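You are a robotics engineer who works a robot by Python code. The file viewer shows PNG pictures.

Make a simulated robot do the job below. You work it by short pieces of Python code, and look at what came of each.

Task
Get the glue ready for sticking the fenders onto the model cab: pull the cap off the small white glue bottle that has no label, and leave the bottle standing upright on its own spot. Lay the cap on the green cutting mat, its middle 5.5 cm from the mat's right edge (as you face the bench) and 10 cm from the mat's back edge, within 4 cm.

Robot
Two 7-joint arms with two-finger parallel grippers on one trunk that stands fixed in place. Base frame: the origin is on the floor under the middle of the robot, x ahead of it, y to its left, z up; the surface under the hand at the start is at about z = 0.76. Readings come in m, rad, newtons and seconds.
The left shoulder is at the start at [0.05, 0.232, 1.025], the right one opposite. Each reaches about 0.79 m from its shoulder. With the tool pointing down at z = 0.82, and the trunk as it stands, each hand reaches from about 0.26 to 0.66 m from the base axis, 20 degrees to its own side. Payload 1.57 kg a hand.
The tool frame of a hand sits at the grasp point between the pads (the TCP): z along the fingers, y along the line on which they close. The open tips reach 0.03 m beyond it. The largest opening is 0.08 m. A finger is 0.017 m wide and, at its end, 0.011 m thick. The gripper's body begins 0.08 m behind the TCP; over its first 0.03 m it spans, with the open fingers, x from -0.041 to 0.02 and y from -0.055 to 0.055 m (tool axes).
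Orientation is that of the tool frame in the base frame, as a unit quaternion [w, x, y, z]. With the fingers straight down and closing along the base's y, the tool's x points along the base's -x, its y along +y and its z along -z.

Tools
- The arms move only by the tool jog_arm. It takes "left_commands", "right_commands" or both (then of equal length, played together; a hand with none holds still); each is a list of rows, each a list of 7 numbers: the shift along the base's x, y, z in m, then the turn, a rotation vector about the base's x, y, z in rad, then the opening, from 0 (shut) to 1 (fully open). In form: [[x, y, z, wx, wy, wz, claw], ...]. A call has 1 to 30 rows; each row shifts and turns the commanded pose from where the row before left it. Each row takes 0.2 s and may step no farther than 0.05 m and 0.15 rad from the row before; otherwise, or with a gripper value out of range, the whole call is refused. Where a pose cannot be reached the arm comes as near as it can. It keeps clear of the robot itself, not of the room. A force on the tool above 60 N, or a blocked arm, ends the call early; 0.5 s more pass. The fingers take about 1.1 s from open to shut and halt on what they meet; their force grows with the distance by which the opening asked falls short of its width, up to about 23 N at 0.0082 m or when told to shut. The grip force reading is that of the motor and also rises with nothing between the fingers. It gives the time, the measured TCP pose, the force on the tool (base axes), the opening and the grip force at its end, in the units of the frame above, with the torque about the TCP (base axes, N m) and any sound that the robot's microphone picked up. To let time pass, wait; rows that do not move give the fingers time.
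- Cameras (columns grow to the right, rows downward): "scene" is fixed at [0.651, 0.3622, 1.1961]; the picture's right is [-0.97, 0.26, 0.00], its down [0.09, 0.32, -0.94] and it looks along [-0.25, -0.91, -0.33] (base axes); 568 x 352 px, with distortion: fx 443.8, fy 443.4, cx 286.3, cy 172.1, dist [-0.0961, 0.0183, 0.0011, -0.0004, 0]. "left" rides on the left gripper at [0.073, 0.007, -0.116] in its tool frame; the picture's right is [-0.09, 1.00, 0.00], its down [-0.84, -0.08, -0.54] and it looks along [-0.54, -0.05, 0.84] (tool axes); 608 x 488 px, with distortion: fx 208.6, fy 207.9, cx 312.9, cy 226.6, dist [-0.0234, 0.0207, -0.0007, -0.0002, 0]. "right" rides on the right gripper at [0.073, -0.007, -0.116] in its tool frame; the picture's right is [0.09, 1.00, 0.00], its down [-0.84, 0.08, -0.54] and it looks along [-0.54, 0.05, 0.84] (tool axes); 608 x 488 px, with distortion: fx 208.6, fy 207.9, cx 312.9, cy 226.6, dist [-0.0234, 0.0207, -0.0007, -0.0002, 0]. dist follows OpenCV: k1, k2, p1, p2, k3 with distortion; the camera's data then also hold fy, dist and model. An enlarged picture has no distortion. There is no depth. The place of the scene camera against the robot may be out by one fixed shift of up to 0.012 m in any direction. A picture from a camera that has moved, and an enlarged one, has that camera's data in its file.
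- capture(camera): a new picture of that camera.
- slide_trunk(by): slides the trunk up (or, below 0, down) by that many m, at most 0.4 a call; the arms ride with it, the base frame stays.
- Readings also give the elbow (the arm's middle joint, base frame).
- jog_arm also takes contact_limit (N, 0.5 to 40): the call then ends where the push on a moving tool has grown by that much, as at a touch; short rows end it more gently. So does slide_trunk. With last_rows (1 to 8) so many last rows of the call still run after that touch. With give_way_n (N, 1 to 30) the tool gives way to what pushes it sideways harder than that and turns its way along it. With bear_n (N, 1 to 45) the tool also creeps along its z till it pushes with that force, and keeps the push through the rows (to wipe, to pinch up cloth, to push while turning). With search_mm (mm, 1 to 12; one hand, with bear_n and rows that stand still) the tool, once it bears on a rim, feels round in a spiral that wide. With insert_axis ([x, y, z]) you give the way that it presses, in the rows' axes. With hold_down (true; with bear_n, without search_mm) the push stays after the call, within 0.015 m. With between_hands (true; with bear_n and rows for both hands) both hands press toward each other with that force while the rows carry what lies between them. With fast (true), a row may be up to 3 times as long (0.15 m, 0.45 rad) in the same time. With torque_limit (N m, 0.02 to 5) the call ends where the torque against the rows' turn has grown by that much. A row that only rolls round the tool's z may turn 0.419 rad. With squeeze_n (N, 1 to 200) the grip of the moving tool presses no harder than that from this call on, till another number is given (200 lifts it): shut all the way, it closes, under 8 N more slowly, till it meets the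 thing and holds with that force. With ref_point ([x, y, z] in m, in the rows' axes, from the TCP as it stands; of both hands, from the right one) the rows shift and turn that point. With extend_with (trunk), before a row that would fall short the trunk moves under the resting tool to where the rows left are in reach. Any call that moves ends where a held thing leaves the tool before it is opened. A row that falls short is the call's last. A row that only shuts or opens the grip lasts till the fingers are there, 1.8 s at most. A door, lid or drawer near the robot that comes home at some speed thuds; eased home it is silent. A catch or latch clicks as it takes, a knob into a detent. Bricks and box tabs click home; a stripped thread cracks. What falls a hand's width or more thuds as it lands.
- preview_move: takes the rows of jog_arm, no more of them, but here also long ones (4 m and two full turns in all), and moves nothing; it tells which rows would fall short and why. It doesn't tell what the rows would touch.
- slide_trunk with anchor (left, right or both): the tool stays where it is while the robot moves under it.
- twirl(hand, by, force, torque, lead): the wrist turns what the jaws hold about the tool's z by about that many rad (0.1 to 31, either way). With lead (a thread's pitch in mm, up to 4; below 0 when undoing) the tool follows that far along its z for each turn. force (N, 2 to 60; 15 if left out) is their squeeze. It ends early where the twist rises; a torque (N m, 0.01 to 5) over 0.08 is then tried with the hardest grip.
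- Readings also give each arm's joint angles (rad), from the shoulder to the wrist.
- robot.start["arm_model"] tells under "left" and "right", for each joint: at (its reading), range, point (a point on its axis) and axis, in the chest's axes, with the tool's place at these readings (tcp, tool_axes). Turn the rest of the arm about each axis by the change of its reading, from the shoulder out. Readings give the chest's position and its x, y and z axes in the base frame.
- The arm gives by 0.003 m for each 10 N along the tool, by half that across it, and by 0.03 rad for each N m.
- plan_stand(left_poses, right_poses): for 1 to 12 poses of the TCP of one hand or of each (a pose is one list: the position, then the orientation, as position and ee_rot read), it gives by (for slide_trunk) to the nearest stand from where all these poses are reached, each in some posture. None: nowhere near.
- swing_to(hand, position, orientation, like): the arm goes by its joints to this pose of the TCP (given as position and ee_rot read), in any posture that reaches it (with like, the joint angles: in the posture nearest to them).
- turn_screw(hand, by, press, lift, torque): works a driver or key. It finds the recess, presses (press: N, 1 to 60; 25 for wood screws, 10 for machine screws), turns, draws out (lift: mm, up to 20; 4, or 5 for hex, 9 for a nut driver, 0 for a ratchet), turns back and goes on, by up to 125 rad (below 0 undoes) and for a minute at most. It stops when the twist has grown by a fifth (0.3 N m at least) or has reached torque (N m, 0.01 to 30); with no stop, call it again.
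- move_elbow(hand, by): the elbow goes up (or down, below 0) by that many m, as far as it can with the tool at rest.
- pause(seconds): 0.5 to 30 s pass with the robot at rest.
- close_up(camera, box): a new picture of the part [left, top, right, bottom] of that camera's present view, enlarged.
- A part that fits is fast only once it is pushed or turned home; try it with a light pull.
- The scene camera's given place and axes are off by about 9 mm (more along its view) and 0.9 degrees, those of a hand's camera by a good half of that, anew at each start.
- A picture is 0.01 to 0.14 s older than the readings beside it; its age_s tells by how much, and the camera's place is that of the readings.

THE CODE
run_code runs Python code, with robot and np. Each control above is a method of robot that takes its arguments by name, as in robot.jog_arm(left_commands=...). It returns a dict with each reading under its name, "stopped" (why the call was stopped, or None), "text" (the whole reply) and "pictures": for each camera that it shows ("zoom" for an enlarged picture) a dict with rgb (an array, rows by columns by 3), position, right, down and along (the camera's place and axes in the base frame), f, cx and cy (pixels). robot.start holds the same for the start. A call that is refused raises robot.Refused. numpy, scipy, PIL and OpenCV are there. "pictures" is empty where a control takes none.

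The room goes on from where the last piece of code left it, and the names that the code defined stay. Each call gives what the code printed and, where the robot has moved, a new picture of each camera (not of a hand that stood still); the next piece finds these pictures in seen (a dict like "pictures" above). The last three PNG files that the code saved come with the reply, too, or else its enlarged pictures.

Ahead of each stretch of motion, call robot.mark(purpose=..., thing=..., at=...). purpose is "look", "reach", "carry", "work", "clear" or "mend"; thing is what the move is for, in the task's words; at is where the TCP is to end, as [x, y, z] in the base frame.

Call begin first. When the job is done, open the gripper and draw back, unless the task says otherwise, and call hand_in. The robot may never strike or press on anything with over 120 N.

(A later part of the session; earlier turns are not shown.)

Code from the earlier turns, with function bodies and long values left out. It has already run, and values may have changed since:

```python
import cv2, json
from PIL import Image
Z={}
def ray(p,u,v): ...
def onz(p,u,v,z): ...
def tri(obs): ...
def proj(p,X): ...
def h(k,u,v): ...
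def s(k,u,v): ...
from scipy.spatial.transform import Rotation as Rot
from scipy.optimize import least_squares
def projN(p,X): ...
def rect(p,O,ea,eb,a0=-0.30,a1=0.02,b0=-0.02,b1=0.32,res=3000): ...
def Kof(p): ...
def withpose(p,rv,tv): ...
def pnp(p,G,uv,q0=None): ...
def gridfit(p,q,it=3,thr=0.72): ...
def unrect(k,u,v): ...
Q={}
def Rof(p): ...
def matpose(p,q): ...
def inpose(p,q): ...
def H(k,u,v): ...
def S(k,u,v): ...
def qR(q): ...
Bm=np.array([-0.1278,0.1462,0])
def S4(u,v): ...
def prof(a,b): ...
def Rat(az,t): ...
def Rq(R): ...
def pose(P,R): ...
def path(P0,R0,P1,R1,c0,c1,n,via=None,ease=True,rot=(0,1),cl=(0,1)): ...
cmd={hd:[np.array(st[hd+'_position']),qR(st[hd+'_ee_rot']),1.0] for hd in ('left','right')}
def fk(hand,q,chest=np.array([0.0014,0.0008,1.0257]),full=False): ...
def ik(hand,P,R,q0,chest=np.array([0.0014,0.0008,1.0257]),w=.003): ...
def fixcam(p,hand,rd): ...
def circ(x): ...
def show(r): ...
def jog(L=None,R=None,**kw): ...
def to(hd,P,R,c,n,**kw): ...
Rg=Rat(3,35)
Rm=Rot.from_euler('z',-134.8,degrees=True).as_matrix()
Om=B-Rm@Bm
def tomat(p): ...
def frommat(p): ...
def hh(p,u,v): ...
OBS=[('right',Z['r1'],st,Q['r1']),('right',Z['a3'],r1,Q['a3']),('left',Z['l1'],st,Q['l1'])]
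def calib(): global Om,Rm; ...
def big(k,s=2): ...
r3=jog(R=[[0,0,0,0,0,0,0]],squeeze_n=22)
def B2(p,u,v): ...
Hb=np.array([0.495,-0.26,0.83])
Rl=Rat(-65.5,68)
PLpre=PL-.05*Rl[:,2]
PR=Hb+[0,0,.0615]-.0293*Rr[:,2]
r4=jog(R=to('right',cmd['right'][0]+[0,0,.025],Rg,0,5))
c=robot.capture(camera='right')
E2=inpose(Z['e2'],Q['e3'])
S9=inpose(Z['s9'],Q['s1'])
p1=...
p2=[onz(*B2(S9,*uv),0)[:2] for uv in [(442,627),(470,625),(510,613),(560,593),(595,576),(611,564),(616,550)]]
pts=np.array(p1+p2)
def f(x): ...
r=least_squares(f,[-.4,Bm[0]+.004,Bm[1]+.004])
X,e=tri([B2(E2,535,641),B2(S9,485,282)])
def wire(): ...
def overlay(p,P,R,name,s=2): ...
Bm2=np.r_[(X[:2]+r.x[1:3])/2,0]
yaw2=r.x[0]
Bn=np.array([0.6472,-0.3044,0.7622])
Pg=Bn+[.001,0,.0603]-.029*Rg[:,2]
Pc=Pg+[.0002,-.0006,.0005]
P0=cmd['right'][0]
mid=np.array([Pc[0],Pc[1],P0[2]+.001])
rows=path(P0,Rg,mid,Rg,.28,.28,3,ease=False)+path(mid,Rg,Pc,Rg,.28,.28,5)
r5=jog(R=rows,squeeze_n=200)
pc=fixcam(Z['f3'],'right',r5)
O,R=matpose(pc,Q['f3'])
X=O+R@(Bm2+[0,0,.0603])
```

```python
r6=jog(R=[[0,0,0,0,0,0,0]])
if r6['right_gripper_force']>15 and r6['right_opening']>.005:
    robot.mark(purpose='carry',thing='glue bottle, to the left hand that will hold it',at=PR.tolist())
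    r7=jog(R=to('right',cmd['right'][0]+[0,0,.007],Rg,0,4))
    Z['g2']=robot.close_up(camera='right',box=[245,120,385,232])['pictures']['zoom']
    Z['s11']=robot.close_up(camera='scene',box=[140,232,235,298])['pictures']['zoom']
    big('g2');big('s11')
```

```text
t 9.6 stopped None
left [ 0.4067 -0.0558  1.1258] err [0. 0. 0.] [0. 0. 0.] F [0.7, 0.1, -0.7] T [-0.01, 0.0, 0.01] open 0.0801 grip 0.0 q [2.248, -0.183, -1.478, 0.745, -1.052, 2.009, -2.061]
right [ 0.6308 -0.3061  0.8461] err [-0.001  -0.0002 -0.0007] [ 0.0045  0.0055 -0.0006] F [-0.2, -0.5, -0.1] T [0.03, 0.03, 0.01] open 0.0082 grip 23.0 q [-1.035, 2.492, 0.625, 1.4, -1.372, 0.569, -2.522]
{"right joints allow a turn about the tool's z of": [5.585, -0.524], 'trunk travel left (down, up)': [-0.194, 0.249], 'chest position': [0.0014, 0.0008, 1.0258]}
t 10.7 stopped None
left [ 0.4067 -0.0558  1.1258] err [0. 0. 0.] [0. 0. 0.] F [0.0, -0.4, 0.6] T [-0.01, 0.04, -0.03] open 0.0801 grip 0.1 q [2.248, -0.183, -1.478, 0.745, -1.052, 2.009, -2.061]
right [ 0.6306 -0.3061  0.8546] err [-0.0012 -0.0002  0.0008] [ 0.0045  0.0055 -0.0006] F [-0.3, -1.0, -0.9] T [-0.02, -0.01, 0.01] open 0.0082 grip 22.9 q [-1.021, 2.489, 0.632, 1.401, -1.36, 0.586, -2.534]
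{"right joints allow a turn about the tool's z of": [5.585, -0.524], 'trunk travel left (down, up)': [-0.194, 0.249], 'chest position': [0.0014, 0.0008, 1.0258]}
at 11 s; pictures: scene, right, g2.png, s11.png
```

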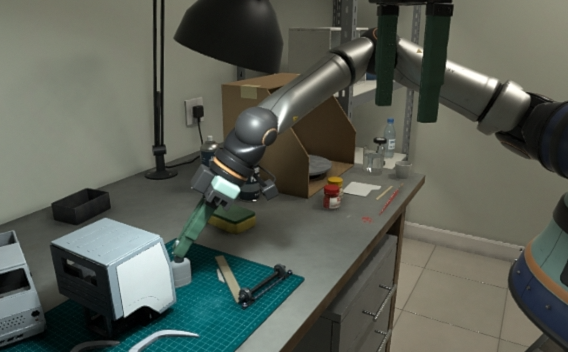

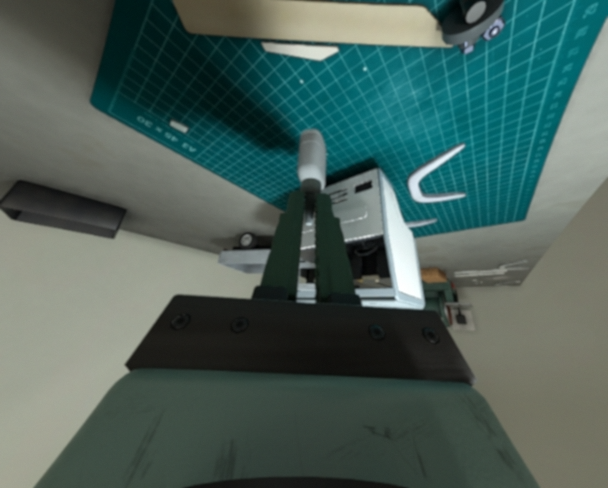

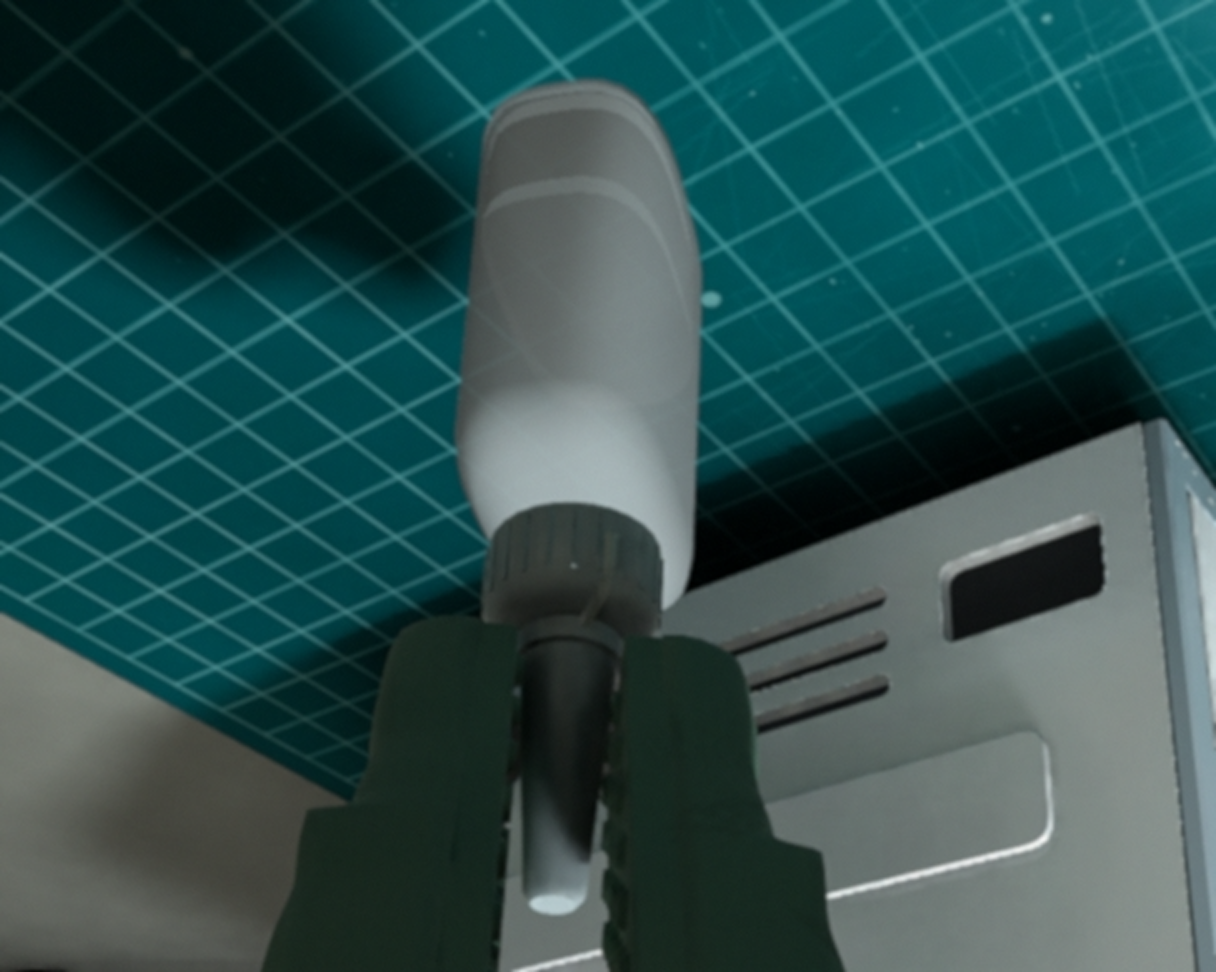

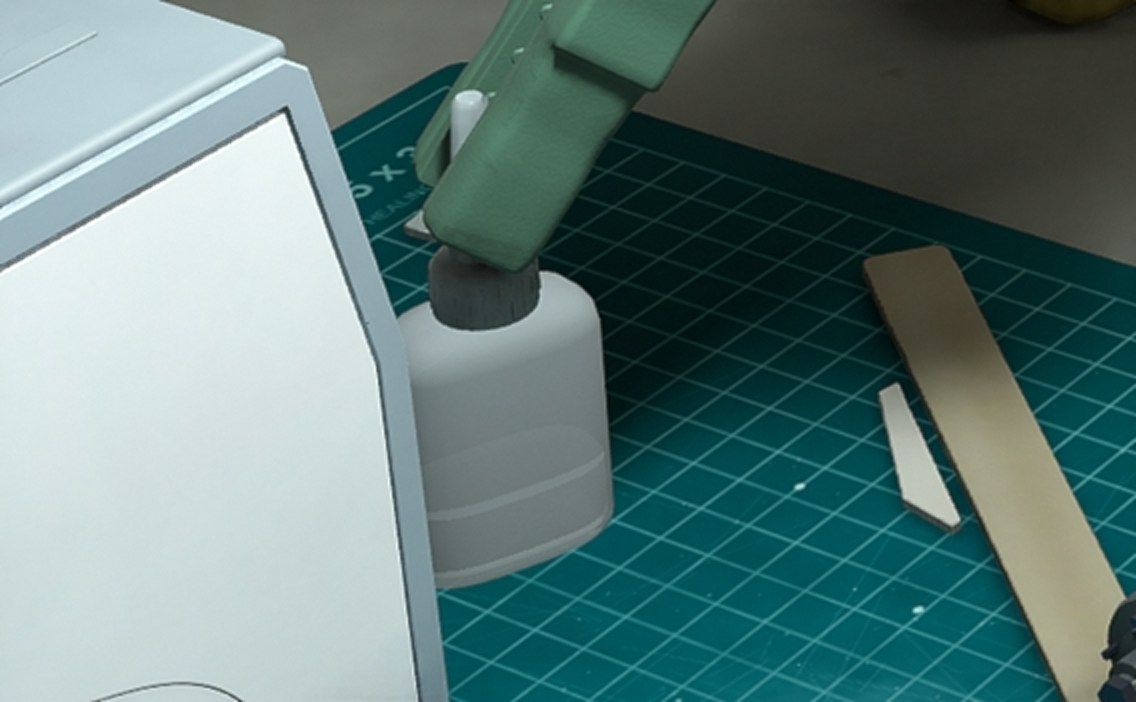

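```python
r8=robot.pause(seconds=1.0)
Z['g3']=robot.close_up(camera='right',box=[245,120,385,232])['pictures']['zoom']
a=Z['g2']['rgb'][20:470,210:370].astype(np.float32).mean(2);b=Z['g3']['rgb'][20:470,210:370].astype(np.float32).mean(2)
print(r8['right_opening'],r8['right_gripper_force'],np.abs(a-b).mean(),np.percentile(np.abs(a-b),99))
Rt=qR(r5['right_ee_rot']);BinR=Rt.T@(O+R@Bm2-r5['right_position']);BrotR=Rt.T@Rm@Rot.from_euler('z',yaw2).as_matrix()
PR=Hb-Rg@BinR
n=20
rr=to('right',PR,Rg,0,n,via=[cmd['right'][0]+[-.03,0,.06]])
ll=to('left',PLpre,Rl,.7,n,via=[PLpre-.08*Rl[:,2]])
pv=robot.preview_move(left_commands=ll,right_commands=rr)['text'];print(pv)
if 'every row' in pv and r8['right_gripper_force']>15 and r8['right_opening']>.007 and np.percentile(np.abs(a-b),99)<15:
    r9=jog(L=ll,R=rr)
    Z['h2']=robot.close_up(camera='right',box=[245,120,385,232])['pictures']['zoom']
    Z['hl']=robot.close_up(camera='left',box=[230,140,410,284])['pictures']['zoom']
    Z['s12']=robot.close_up(camera='scene',box=[220,170,380,270])['pictures']['zoom']
    big('h2',1);big('hl');big('s12')
```

```text
0.0082 22.8 8.144467 19.0
every row is in reach
at 12 s; pictures: scene, 066_zoom.png
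```

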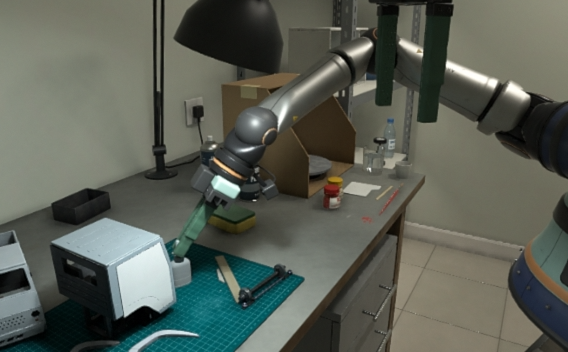

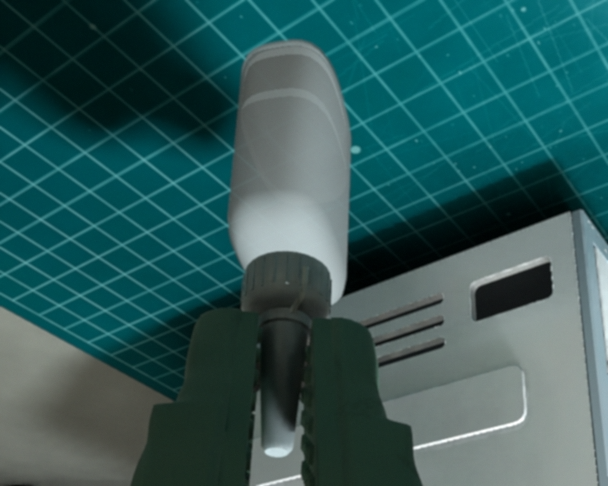

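```python
r9=jog(L=ll,R=rr)
Z['h2']=robot.close_up(camera='right',box=[245,120,385,232])['pictures']['zoom']
Z['hl']=robot.close_up(camera='left',box=[230,160,410,304])['pictures']['zoom']
Z['s12']=robot.close_up(camera='scene',box=[210,180,370,280])['pictures']['zoom']
Rt=qR(r9['right_ee_rot']);BP=np.array(r9['right_position'])+Rt@BinR;BR=Rt@BrotR;print(BP,np.degrees(Rot.from_matrix(BR).as_euler('xyz')))
overlay(fixcam(Z['h2'],'right',r9),BP,BR,'o1.png');overlay(fixcam(Z['hl'],'left',r9),BP,BR,'o2.png');overlay(frommat(inpose(Z['s12'],Q['s1'])),BP,BR,'o3.png')
```

```text
t 16.2 stopped None
left [ 0.469  -0.2053  0.871 ] err [-0.0006 -0.001  -0.0007] [ 0.0014  0.0026 -0.0013] F [-0.7, 0.6, -0.7] T [0.0, -0.01, 0.01] open 0.0559 grip 0.1 q [1.539, 0.119, -1.78, 1.593, -2.642, 0.365, -2.004]
right [ 0.4792 -0.2602  0.9151] err [-0.0003  0.0002  0.0009] [ 0.0045  0.0055 -0.0006] F [0.4, -0.1, 0.3] T [0.01, -0.04, 0.01] open 0.0082 grip 22.5 q [-0.494, 2.313, 0.476, 2.122, -1.658, 0.761, -2.033]
{"left joints allow a turn about the tool's z of": [1.396, -2.793], "right joints allow a turn about the tool's z of": [5.061, -0.873], 'trunk travel left (down, up)': [-0.194, 0.249], 'chest position': [0.0014, 0.0008, 1.0255]}
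[ 0.4942 -0.2594  0.8309] [   0.        0.     -156.2373]
at 16 s; pictures: scene, right, left, o1.png, o2.png, o3.png
```

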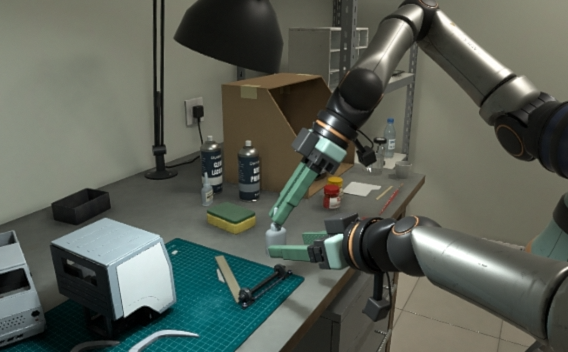

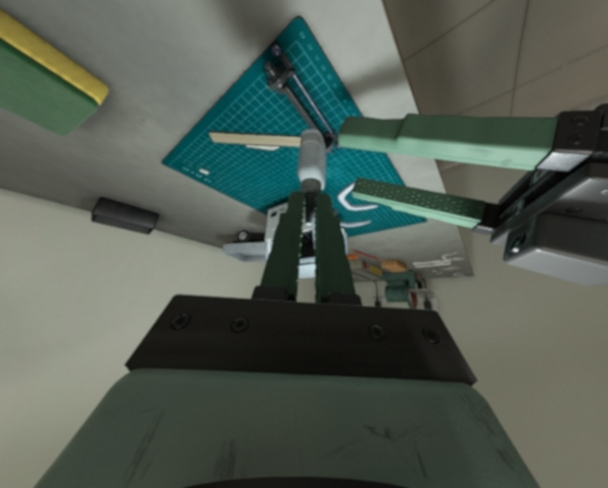

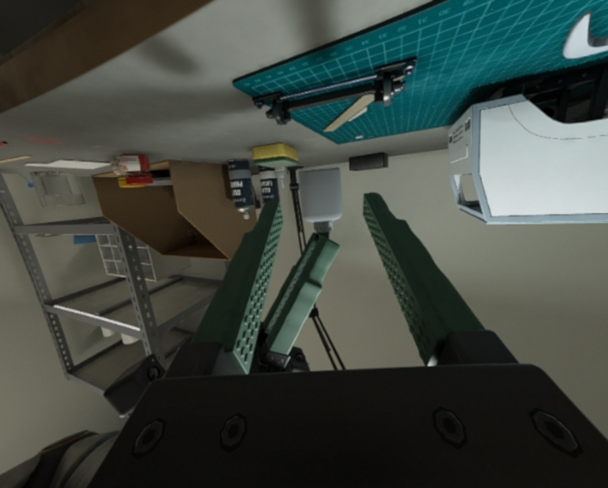

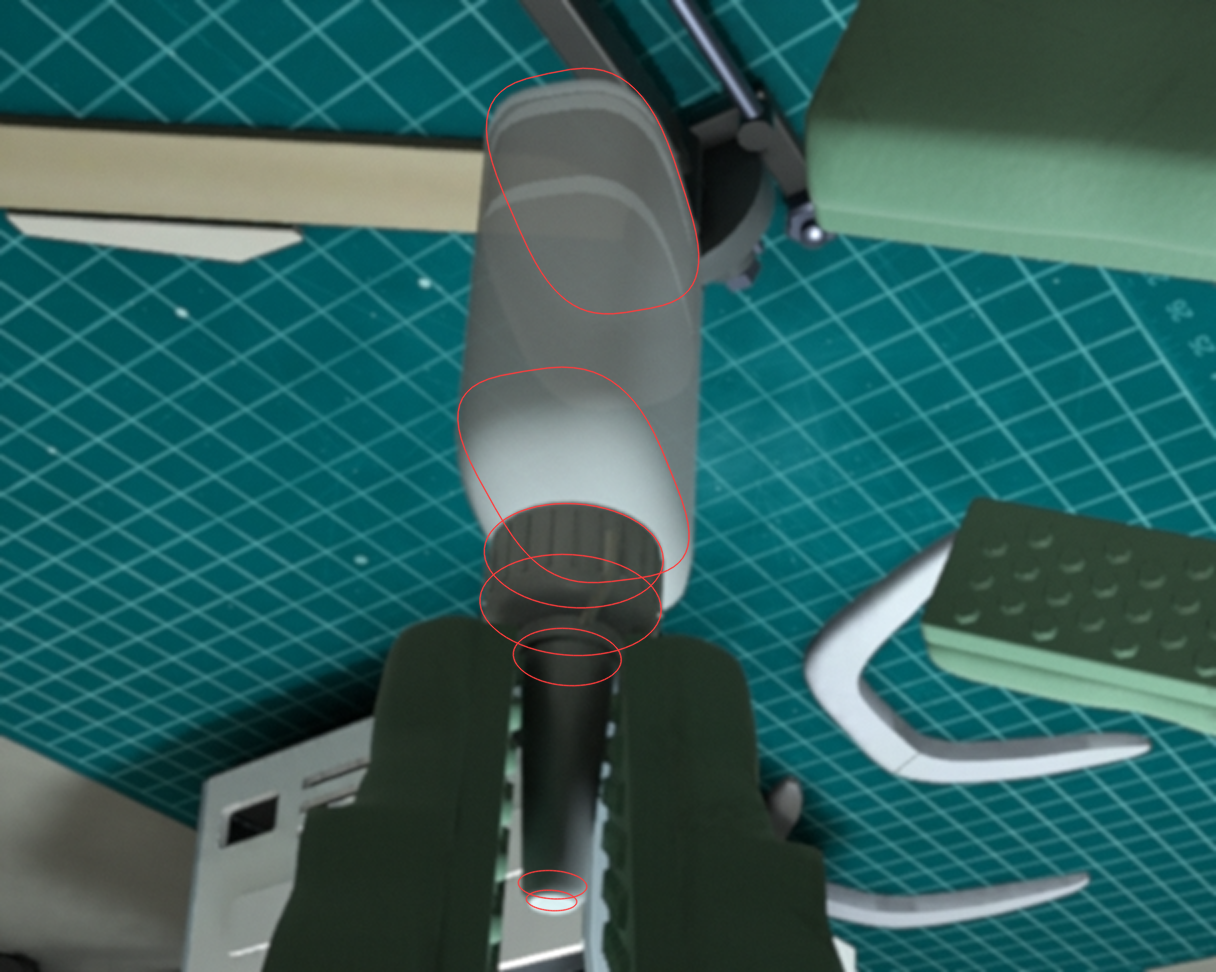

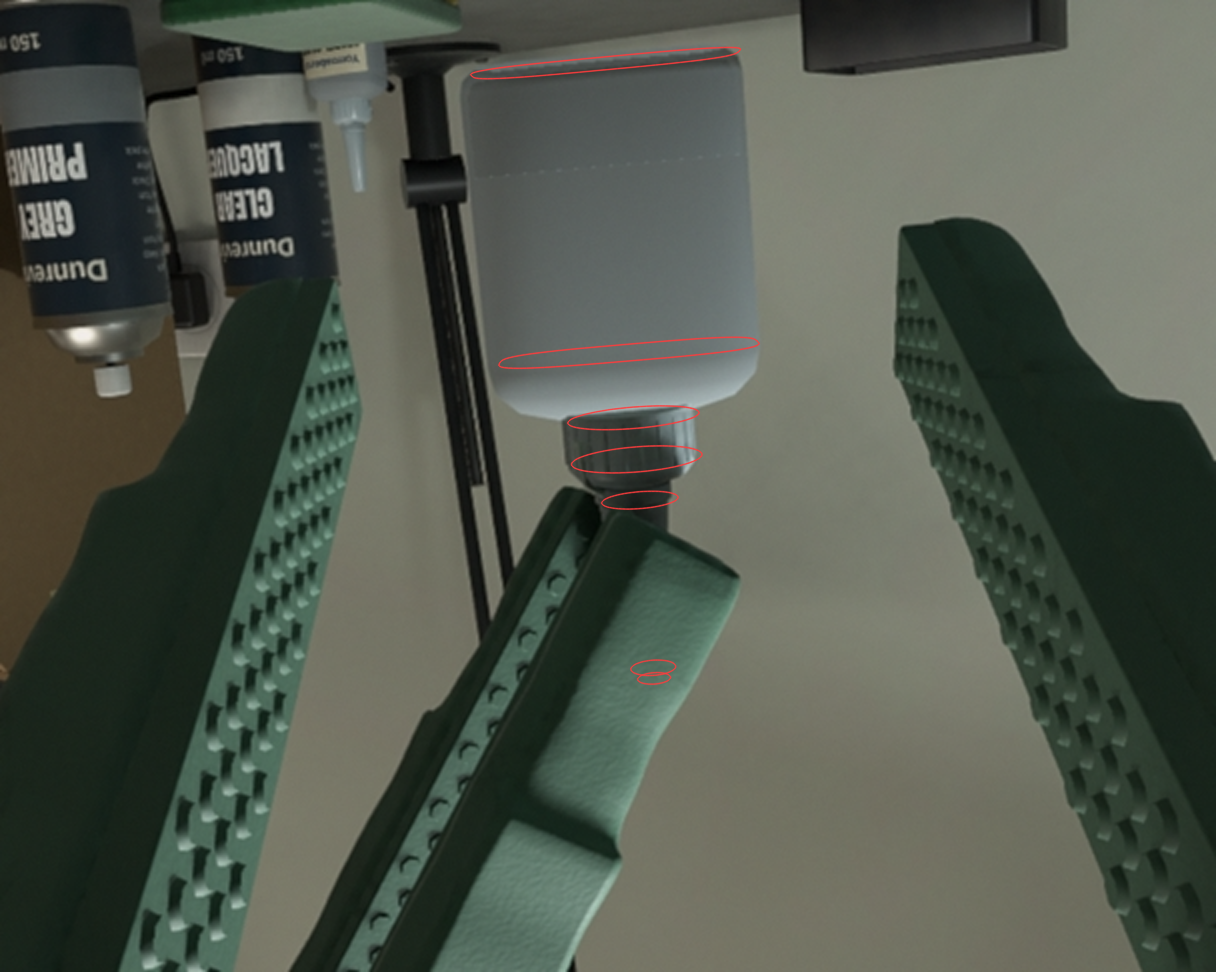

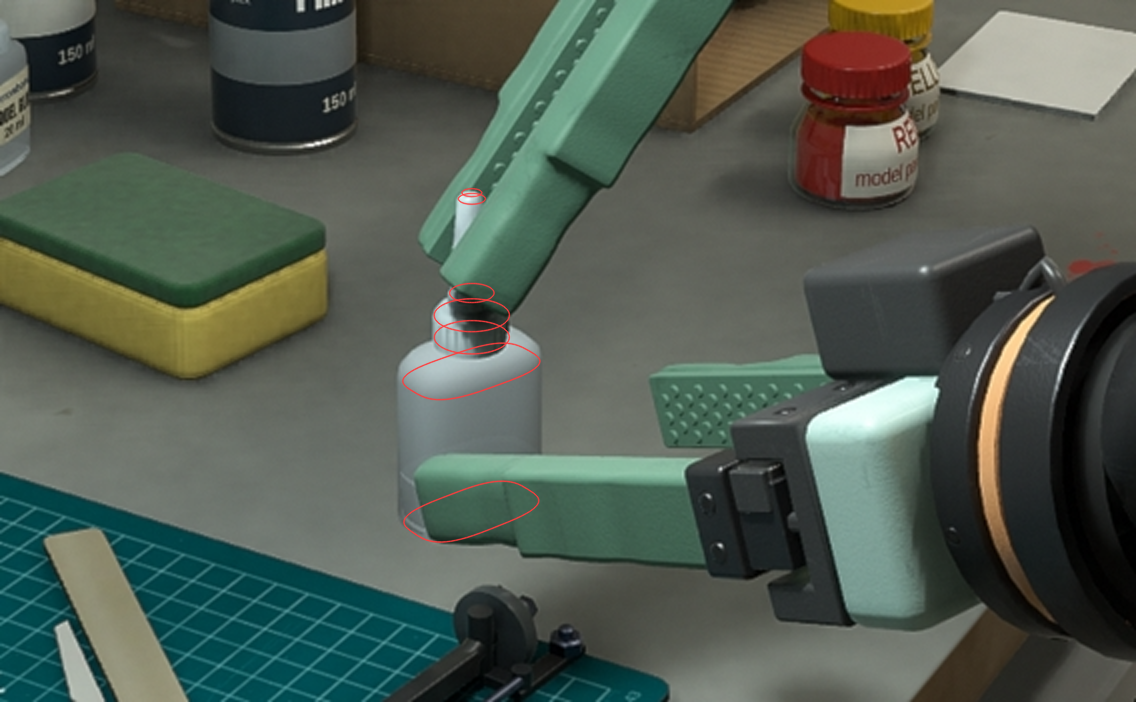

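```python
PL=BP+[0,0,.016]-.018*Rl[:,2]-.0006*Rl[:,1]
ll=to('left',PL+[.0005,.0005,.0005],Rl,.58,6)
pv=robot.preview_move(left_commands=ll)['text'];print(pv)
if 'every row' in pv:
    robot.mark(purpose='reach',thing='body of the glue bottle',at=PL.tolist())
    r10=jog(L=ll)
    Z['i2']=robot.close_up(camera='right',box=[235,100,395,228])['pictures']['zoom']
    Z['il']=robot.close_up(camera='left',box=[240,175,400,303])['pictures']['zoom']
    Rt=qR(r10['right_ee_rot']);BP=np.array(r10['right_position'])+Rt@BinR;BR=Rt@BrotR
    print(qR(r10['left_ee_rot']).T@(BP+[0,0,.016]-r10['left_position']))
    overlay(fixcam(Z['i2'],'right',r10),BP,BR,'o1.png');overlay(fixcam(Z['il'],'left',r10),BP,BR,'o2.png')
```

```text
every row is in reach
t 17.7 stopped None
left [ 0.4869 -0.2445  0.855 ] err [-0.0003 -0.0005  0.0009] [ 0.0023  0.004  -0.0019] F [1.1, 0.3, 1.2] T [-0.02, -0.01, 0.02] open 0.048 grip 0.0 q [1.499, -0.033, -1.792, 1.365, -2.576, 0.295, -2.079]
right [ 0.4792 -0.26    0.9148] err [-0.0003  0.0004  0.0006] [ 0.0045  0.0055 -0.0006] F [0.3, 0.1, 1.0] T [-0.05, 0.0, -0.03] open 0.0082 grip 23.1 q [-0.494, 2.314, 0.478, 2.122, -1.656, 0.761, -2.035]
{"left joints allow a turn about the tool's z of": [1.396, -2.618], 'trunk travel left (down, up)': [-0.194, 0.249], 'chest position': [0.0002, 0.0006, 1.0248]}
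[0.0016 0.0006 0.0184]
at 18 s; pictures: scene, left, o1.png, o2.png
```

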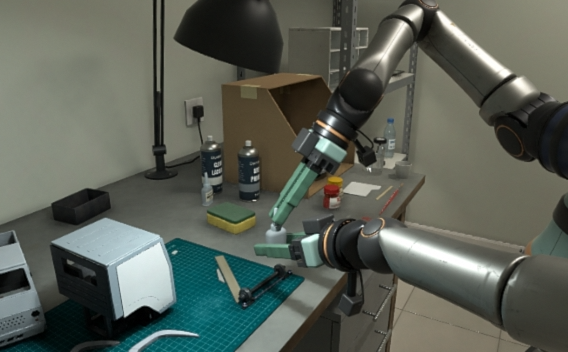

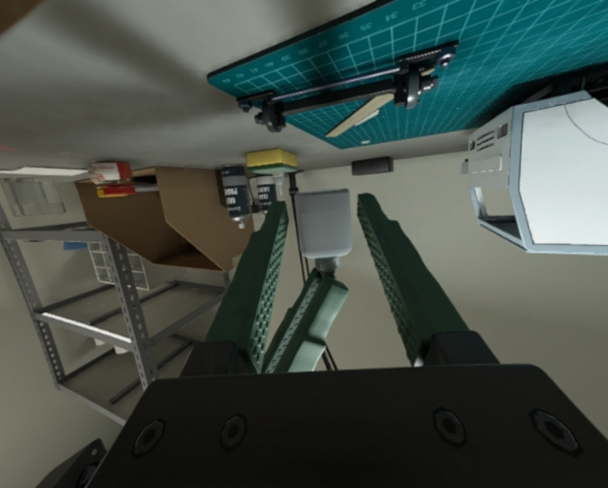

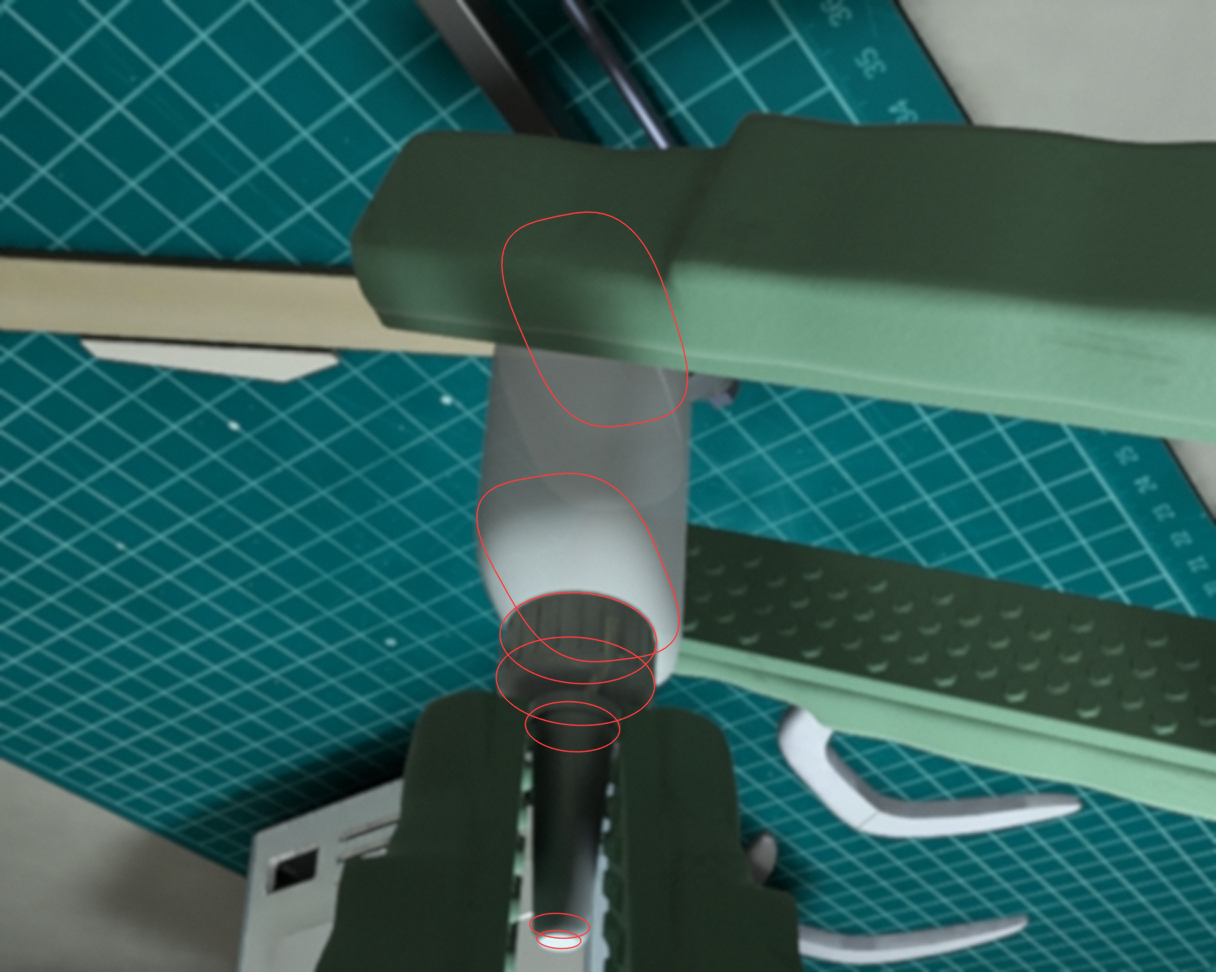

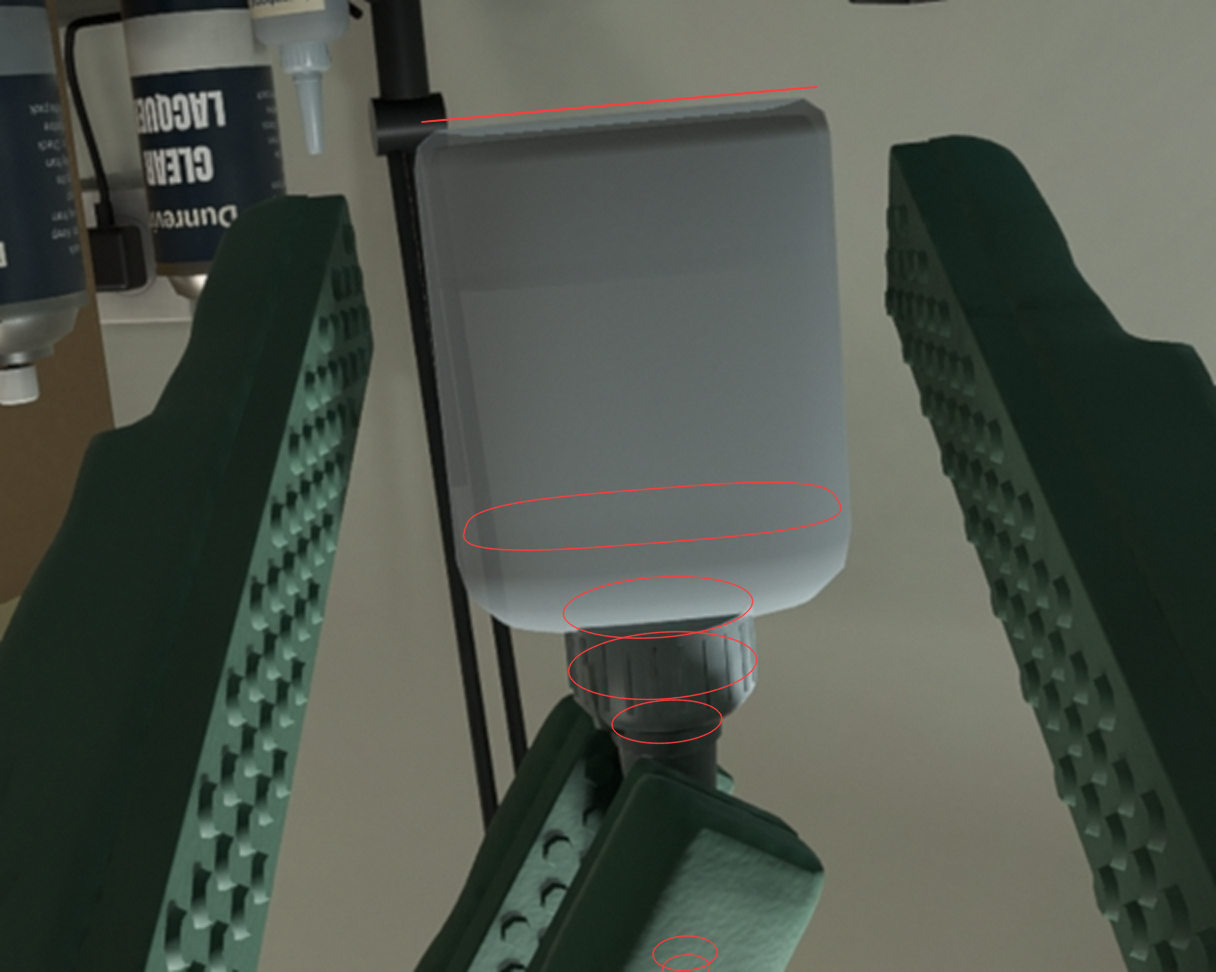

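```python
d=(.0005*Rl[:,1]).tolist()
r11=jog(L=[d+[0,0,0,.48],[0,0,0,0,0,0,.32],[0,0,0,0,0,0,.32]])
print(r11['text'])
Z['j2']=robot.close_up(camera='right',box=[235,100,395,228])['pictures']['zoom']
Z['jl']=robot.close_up(camera='left',box=[240,175,400,303])['pictures']['zoom']
big('j2',1);big('jl',1)
```

```text
t 18.9 stopped None
left [ 0.4878 -0.2446  0.8545] err [ 0.0001 -0.0008  0.0004] [0.002  0.0056 0.0004] F [-1.2, 0.1, 0.1] T [0.02, 0.01, -0.01] open 0.0328 grip 22.9 q [1.499, -0.035, -1.796, 1.361, -2.574, 0.291, -2.079]
right [ 0.4791 -0.2599  0.9149] err [-0.0004  0.0005  0.0007] [ 0.0045  0.0055 -0.0006] F [0.5, -0.8, 0.1] T [-0.04, 0.0, 0.01] open 0.0082 grip 23.0 q [-0.492, 2.313, 0.478, 2.122, -1.656, 0.761, -2.035]
{"left joints allow a turn about the tool's z of": [1.396, -2.618], 'trunk travel left (down, up)': [-0.194, 0.249], 'chest position': [0.0002, 0.0006, 1.0248]}
t: 18.9
left_position: [0.4878, -0.2446, 0.8545]
left_ee_rot: [0.468, 0.448, 0.699, -0.303]
left_wrist_force: [-1.2, 0.1, 0.1]
left_mean force: [0.29, -0.57, -0.06]
left_ft_torque: [0.02, 0.01, -0.01]
left_opening: 0.0328
left_gripper_force: 22.9
left_joint angles: [1.499, -0.035, -1.796, 1.361, -2.574, 0.291, -2.079]
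left_elbow: [0.3427, 0.2068, 0.999]
right_position: [0.4791, -0.2599, 0.9149]
right_ee_rot: [0.298, -0.024, 0.954, 0.01]
right_wrist_force: [0.5, -0.8, 0.1]
right_mean force: [-0.77, 0.32, 0.31]
right_ft_torque: [-0.04, 0.0, 0.01]
right_opening: 0.0082
right_gripper_force: 23.0
right_joint angles: [-0.492, 2.313, 0.478, 2.122, -1.656, 0.761, -2.035]
right_elbow: [0.1625, -0.4431, 1.1966]
left joints allow a turn about the tool's z of: [1.396, -2.618]
trunk travel left (down, up): [-0.194, 0.249]
chest position: [0.0002, 0.0006, 1.0248]
chest axes: [[1.0, 0.0, 0.0], [0.0, 1.0, 0.0], [0.0, 0.0, 1.0]]
at 19 s; pictures: scene, left, j2.png, jl.png
```

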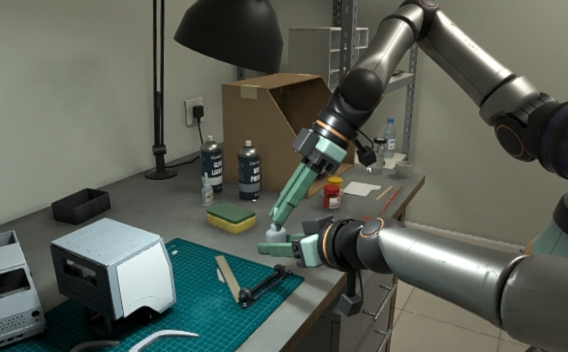

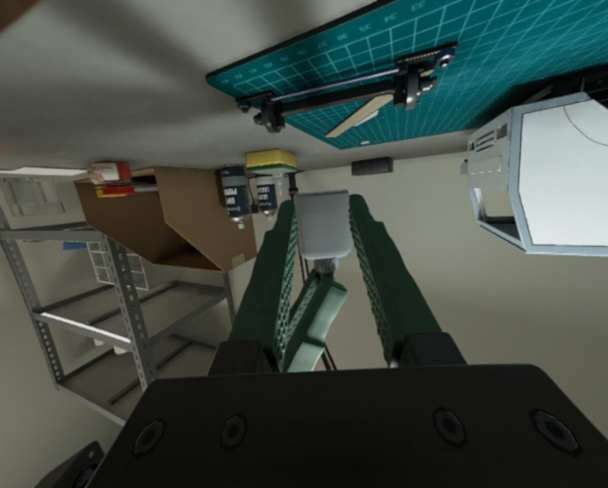

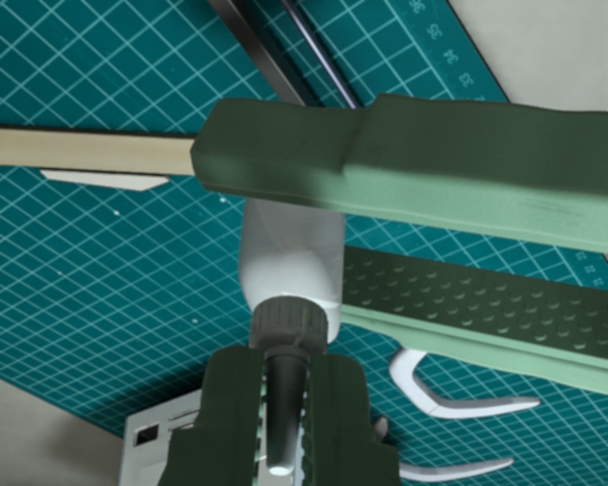

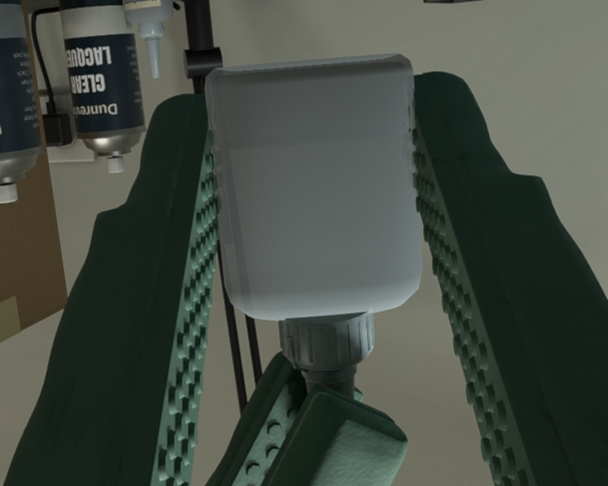

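```python
robot.mark(purpose='work',thing='pull the cap off the glue bottle',at=(cmd['right'][0]+[0,0,.036]).tolist())
r12=jog(R=[[0,0,dz,0,0,0,0] for dz in (.001,.0015,.0015,.0015,.0015,.0015,.0015,.002)])
if not r12['stopped'] and r12['right_opening']>.0075 and r12['right_gripper_force']>15 and np.linalg.norm(r12['right_wrist_force'])<5:
    r12=jog(R=to('right',cmd['right'][0]+[0,0,.024],Rg,0,5))
Z['k2']=robot.close_up(camera='right',box=[225,80,405,224])['pictures']['zoom']
Z['kl']=robot.close_up(camera='left',box=[230,180,430,340])['pictures']['zoom']
Z['s13']=robot.close_up(camera='scene',box=[210,170,370,270])['pictures']['zoom']
big('k2');big('kl');big('s13')
```

```text
t 20.8 stopped None
left [ 0.4878 -0.2447  0.8545] err [ 0.0001 -0.0009  0.0004] [ 0.0014  0.0047 -0.0005] F [-0.1, 0.0, 0.5] T [-0.02, 0.01, -0.01] open 0.0328 grip 22.4 q [1.499, -0.035, -1.796, 1.361, -2.574, 0.291, -2.079]
right [ 0.48   -0.2586  0.9274] err [0.0005 0.0018 0.0012] [ 0.0027  0.0016 -0.0012] F [-0.3, 0.3, -0.4] T [-0.01, -0.04, 0.01] open 0.0081 grip 23.0 q [-0.468, 2.313, 0.489, 2.112, -1.607, 0.782, -2.075]
{"right joints allow a turn about the tool's z of": [5.061, -0.873], 'trunk travel left (down, up)': [-0.194, 0.249], 'chest position': [0.0002, 0.0006, 1.0248], 'heard': 'pop'}
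t 22.1 stopped None
left [ 0.4878 -0.2446  0.8545] err [ 0.0001 -0.0008  0.0004] [ 0.0014  0.0047 -0.0005] F [-0.4, 0.7, 0.5] T [0.02, -0.04, 0.01] open 0.0328 grip 22.1 q [1.499, -0.035, -1.796, 1.361, -2.574, 0.291, -2.079]
right [ 0.4793 -0.2603  0.951 ] err [-0.0002  0.0001  0.0008] [ 0.0013  0.0035 -0.0037] F [-0.3, -0.1, 0.4] T [0.01, -0.03, 0.01] open 0.0081 grip 23.1 q [-0.424, 2.311, 0.517, 2.084, -1.513, 0.827, -2.152]
{"right joints allow a turn about the tool's z of": [5.236, -0.873], 'trunk travel left (down, up)': [-0.194, 0.249], 'chest position': [0.0002, 0.0006, 1.0248]}
at 22 s; pictures: scene, right, k2.png, kl.png, s13.png
```

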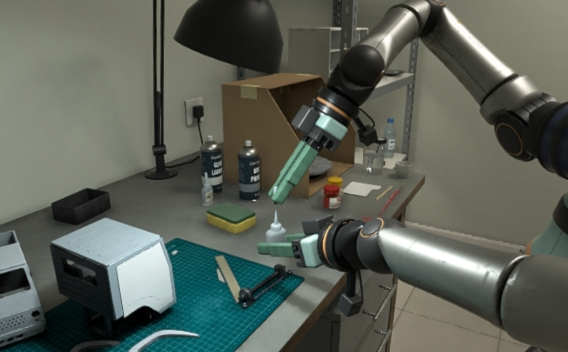

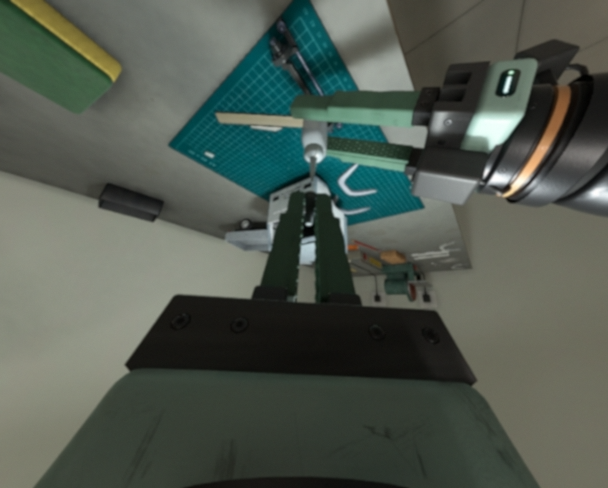

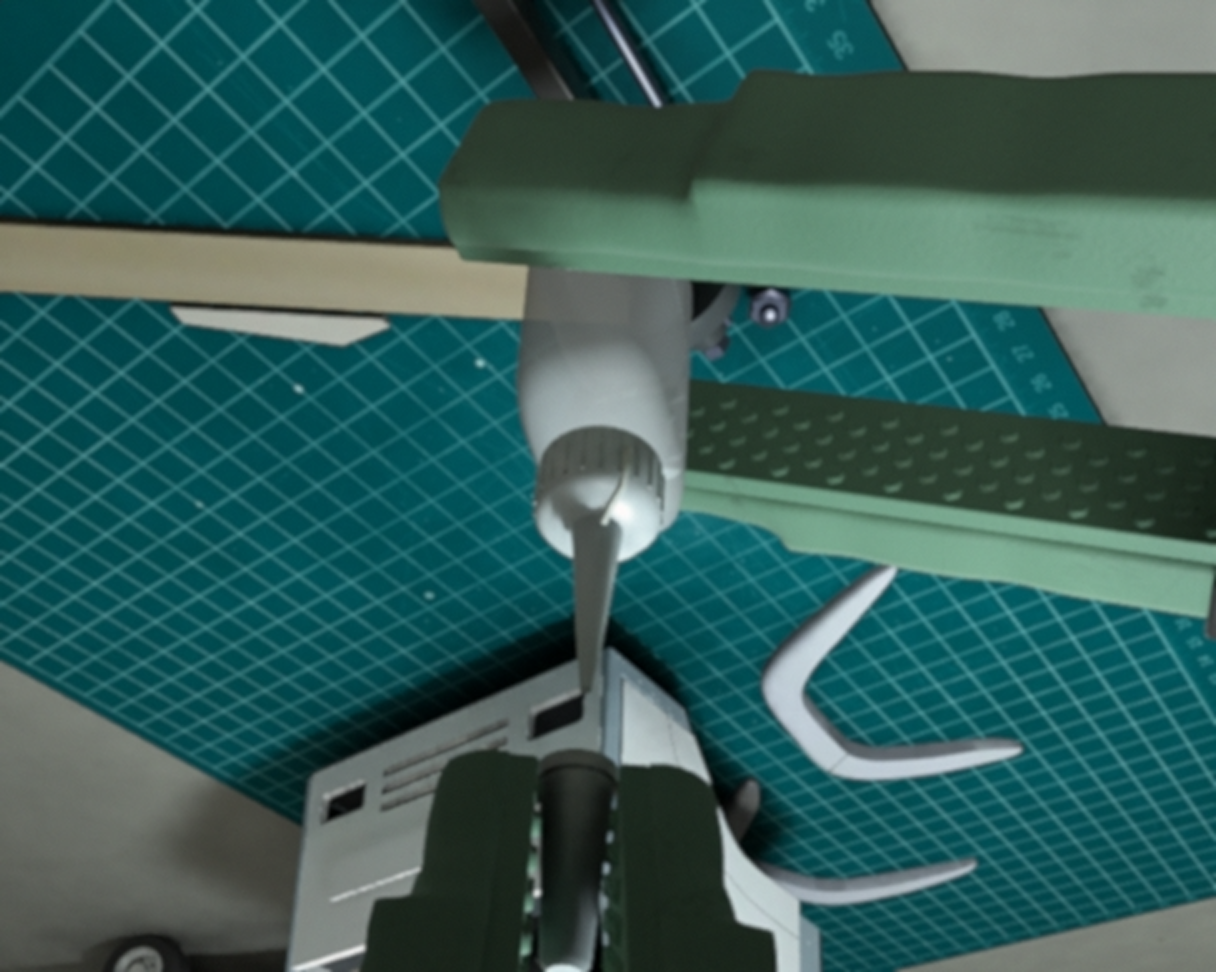

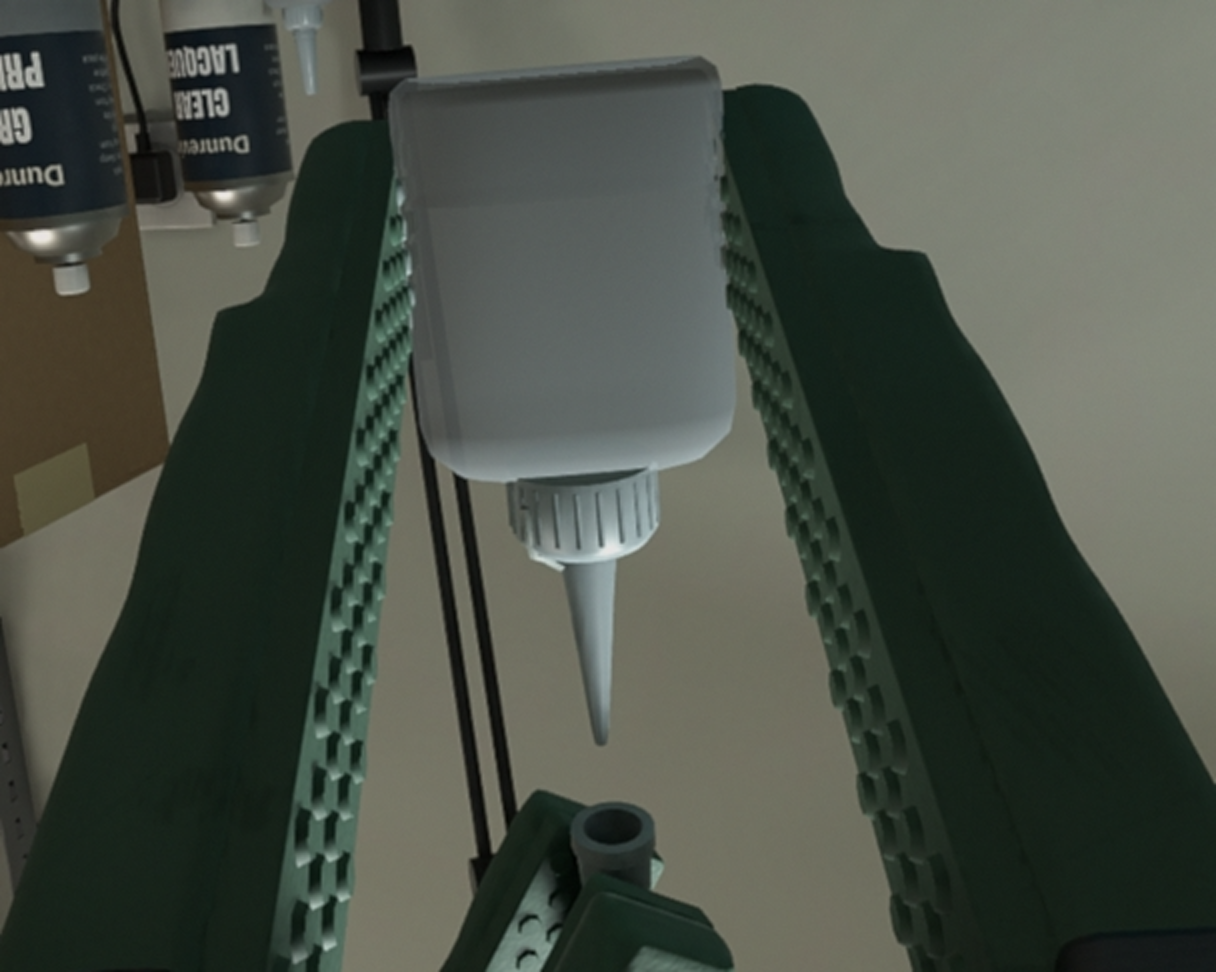

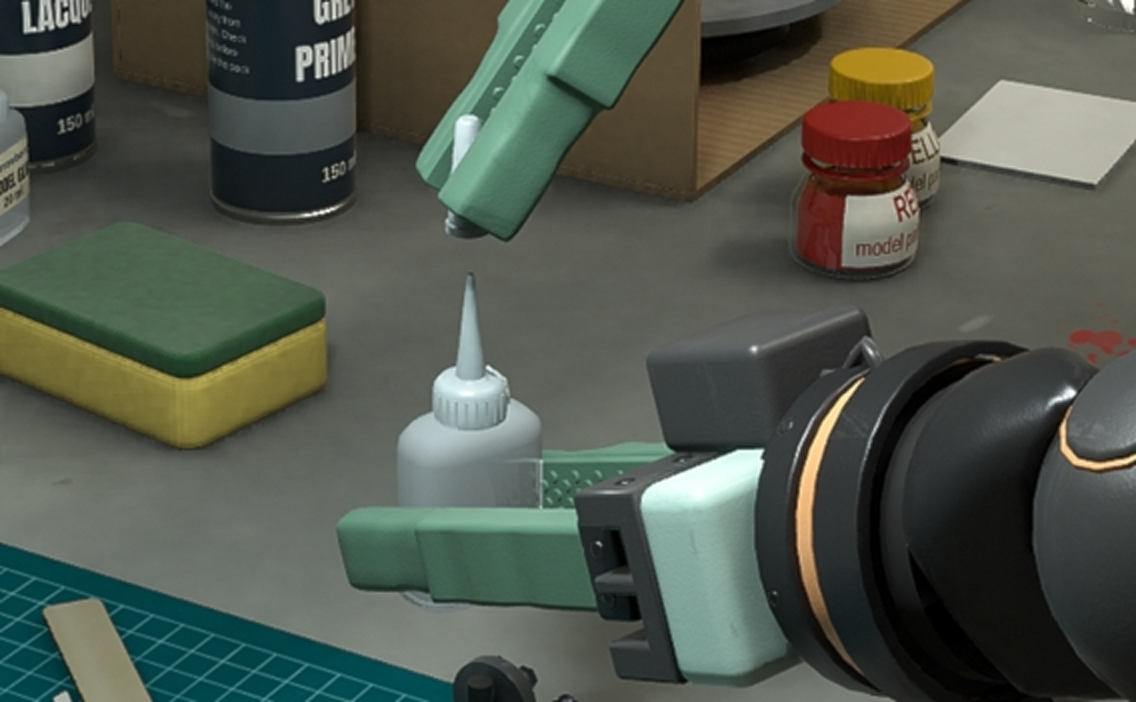

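```python
Z['k3']=robot.close_up(camera='right',box=[265,170,355,242])['pictures']['zoom']
Z['s14']=robot.close_up(camera='scene',box=[232,175,322,231])['pictures']['zoom']
Rt=qR(r12['right_ee_rot']);CP=np.array(r12['right_position'])+Rt@BinR;CR=Rt@BrotR
overlay(fixcam(Z['k3'],'right',r12),CP,CR,'o1.png');overlay(frommat(inpose(Z['s14'],Q['s1'])),CP,CR,'o2.png');overlay(fixcam(Z['kl'],'left',r12),CP,CR,'o3.png')
Tm=np.array([-.044,.186,0]);Tg=Om+Rm@Tm;print('target',Tg)
print('sponge',[onz(frommat(inpose(Z['s3'],Q['s1'])),*uv,.76) for uv in [(228,295),(320,333),(382,303)]])
PT=Tg-[0,0,.0535]-Rg@BinR;print(PT)
rr=to('right',PT+[0,0,.012],Rg,0,18,via=[cmd['right'][0]+[.05,-.10,.01],PT+[0,0,.13]])
print(robot.preview_move(right_commands=rr)['text'],np.linalg.norm(np.array(rr)[:,:3],axis=1).max())
```

```text
target [ 0.6156 -0.3831  0.7624]
sponge [array([ 0.5785, -0.5519,  0.76  ]), array([ 0.5257, -0.4783,  0.76  ]), array([ 0.4769, -0.5124,  0.76  ])]
[ 0.6002 -0.3835  0.793 ]
every row is in reach 0.017544628525250867
at 22 s; pictures: scene, o1.png, o2.png, o3.png
```

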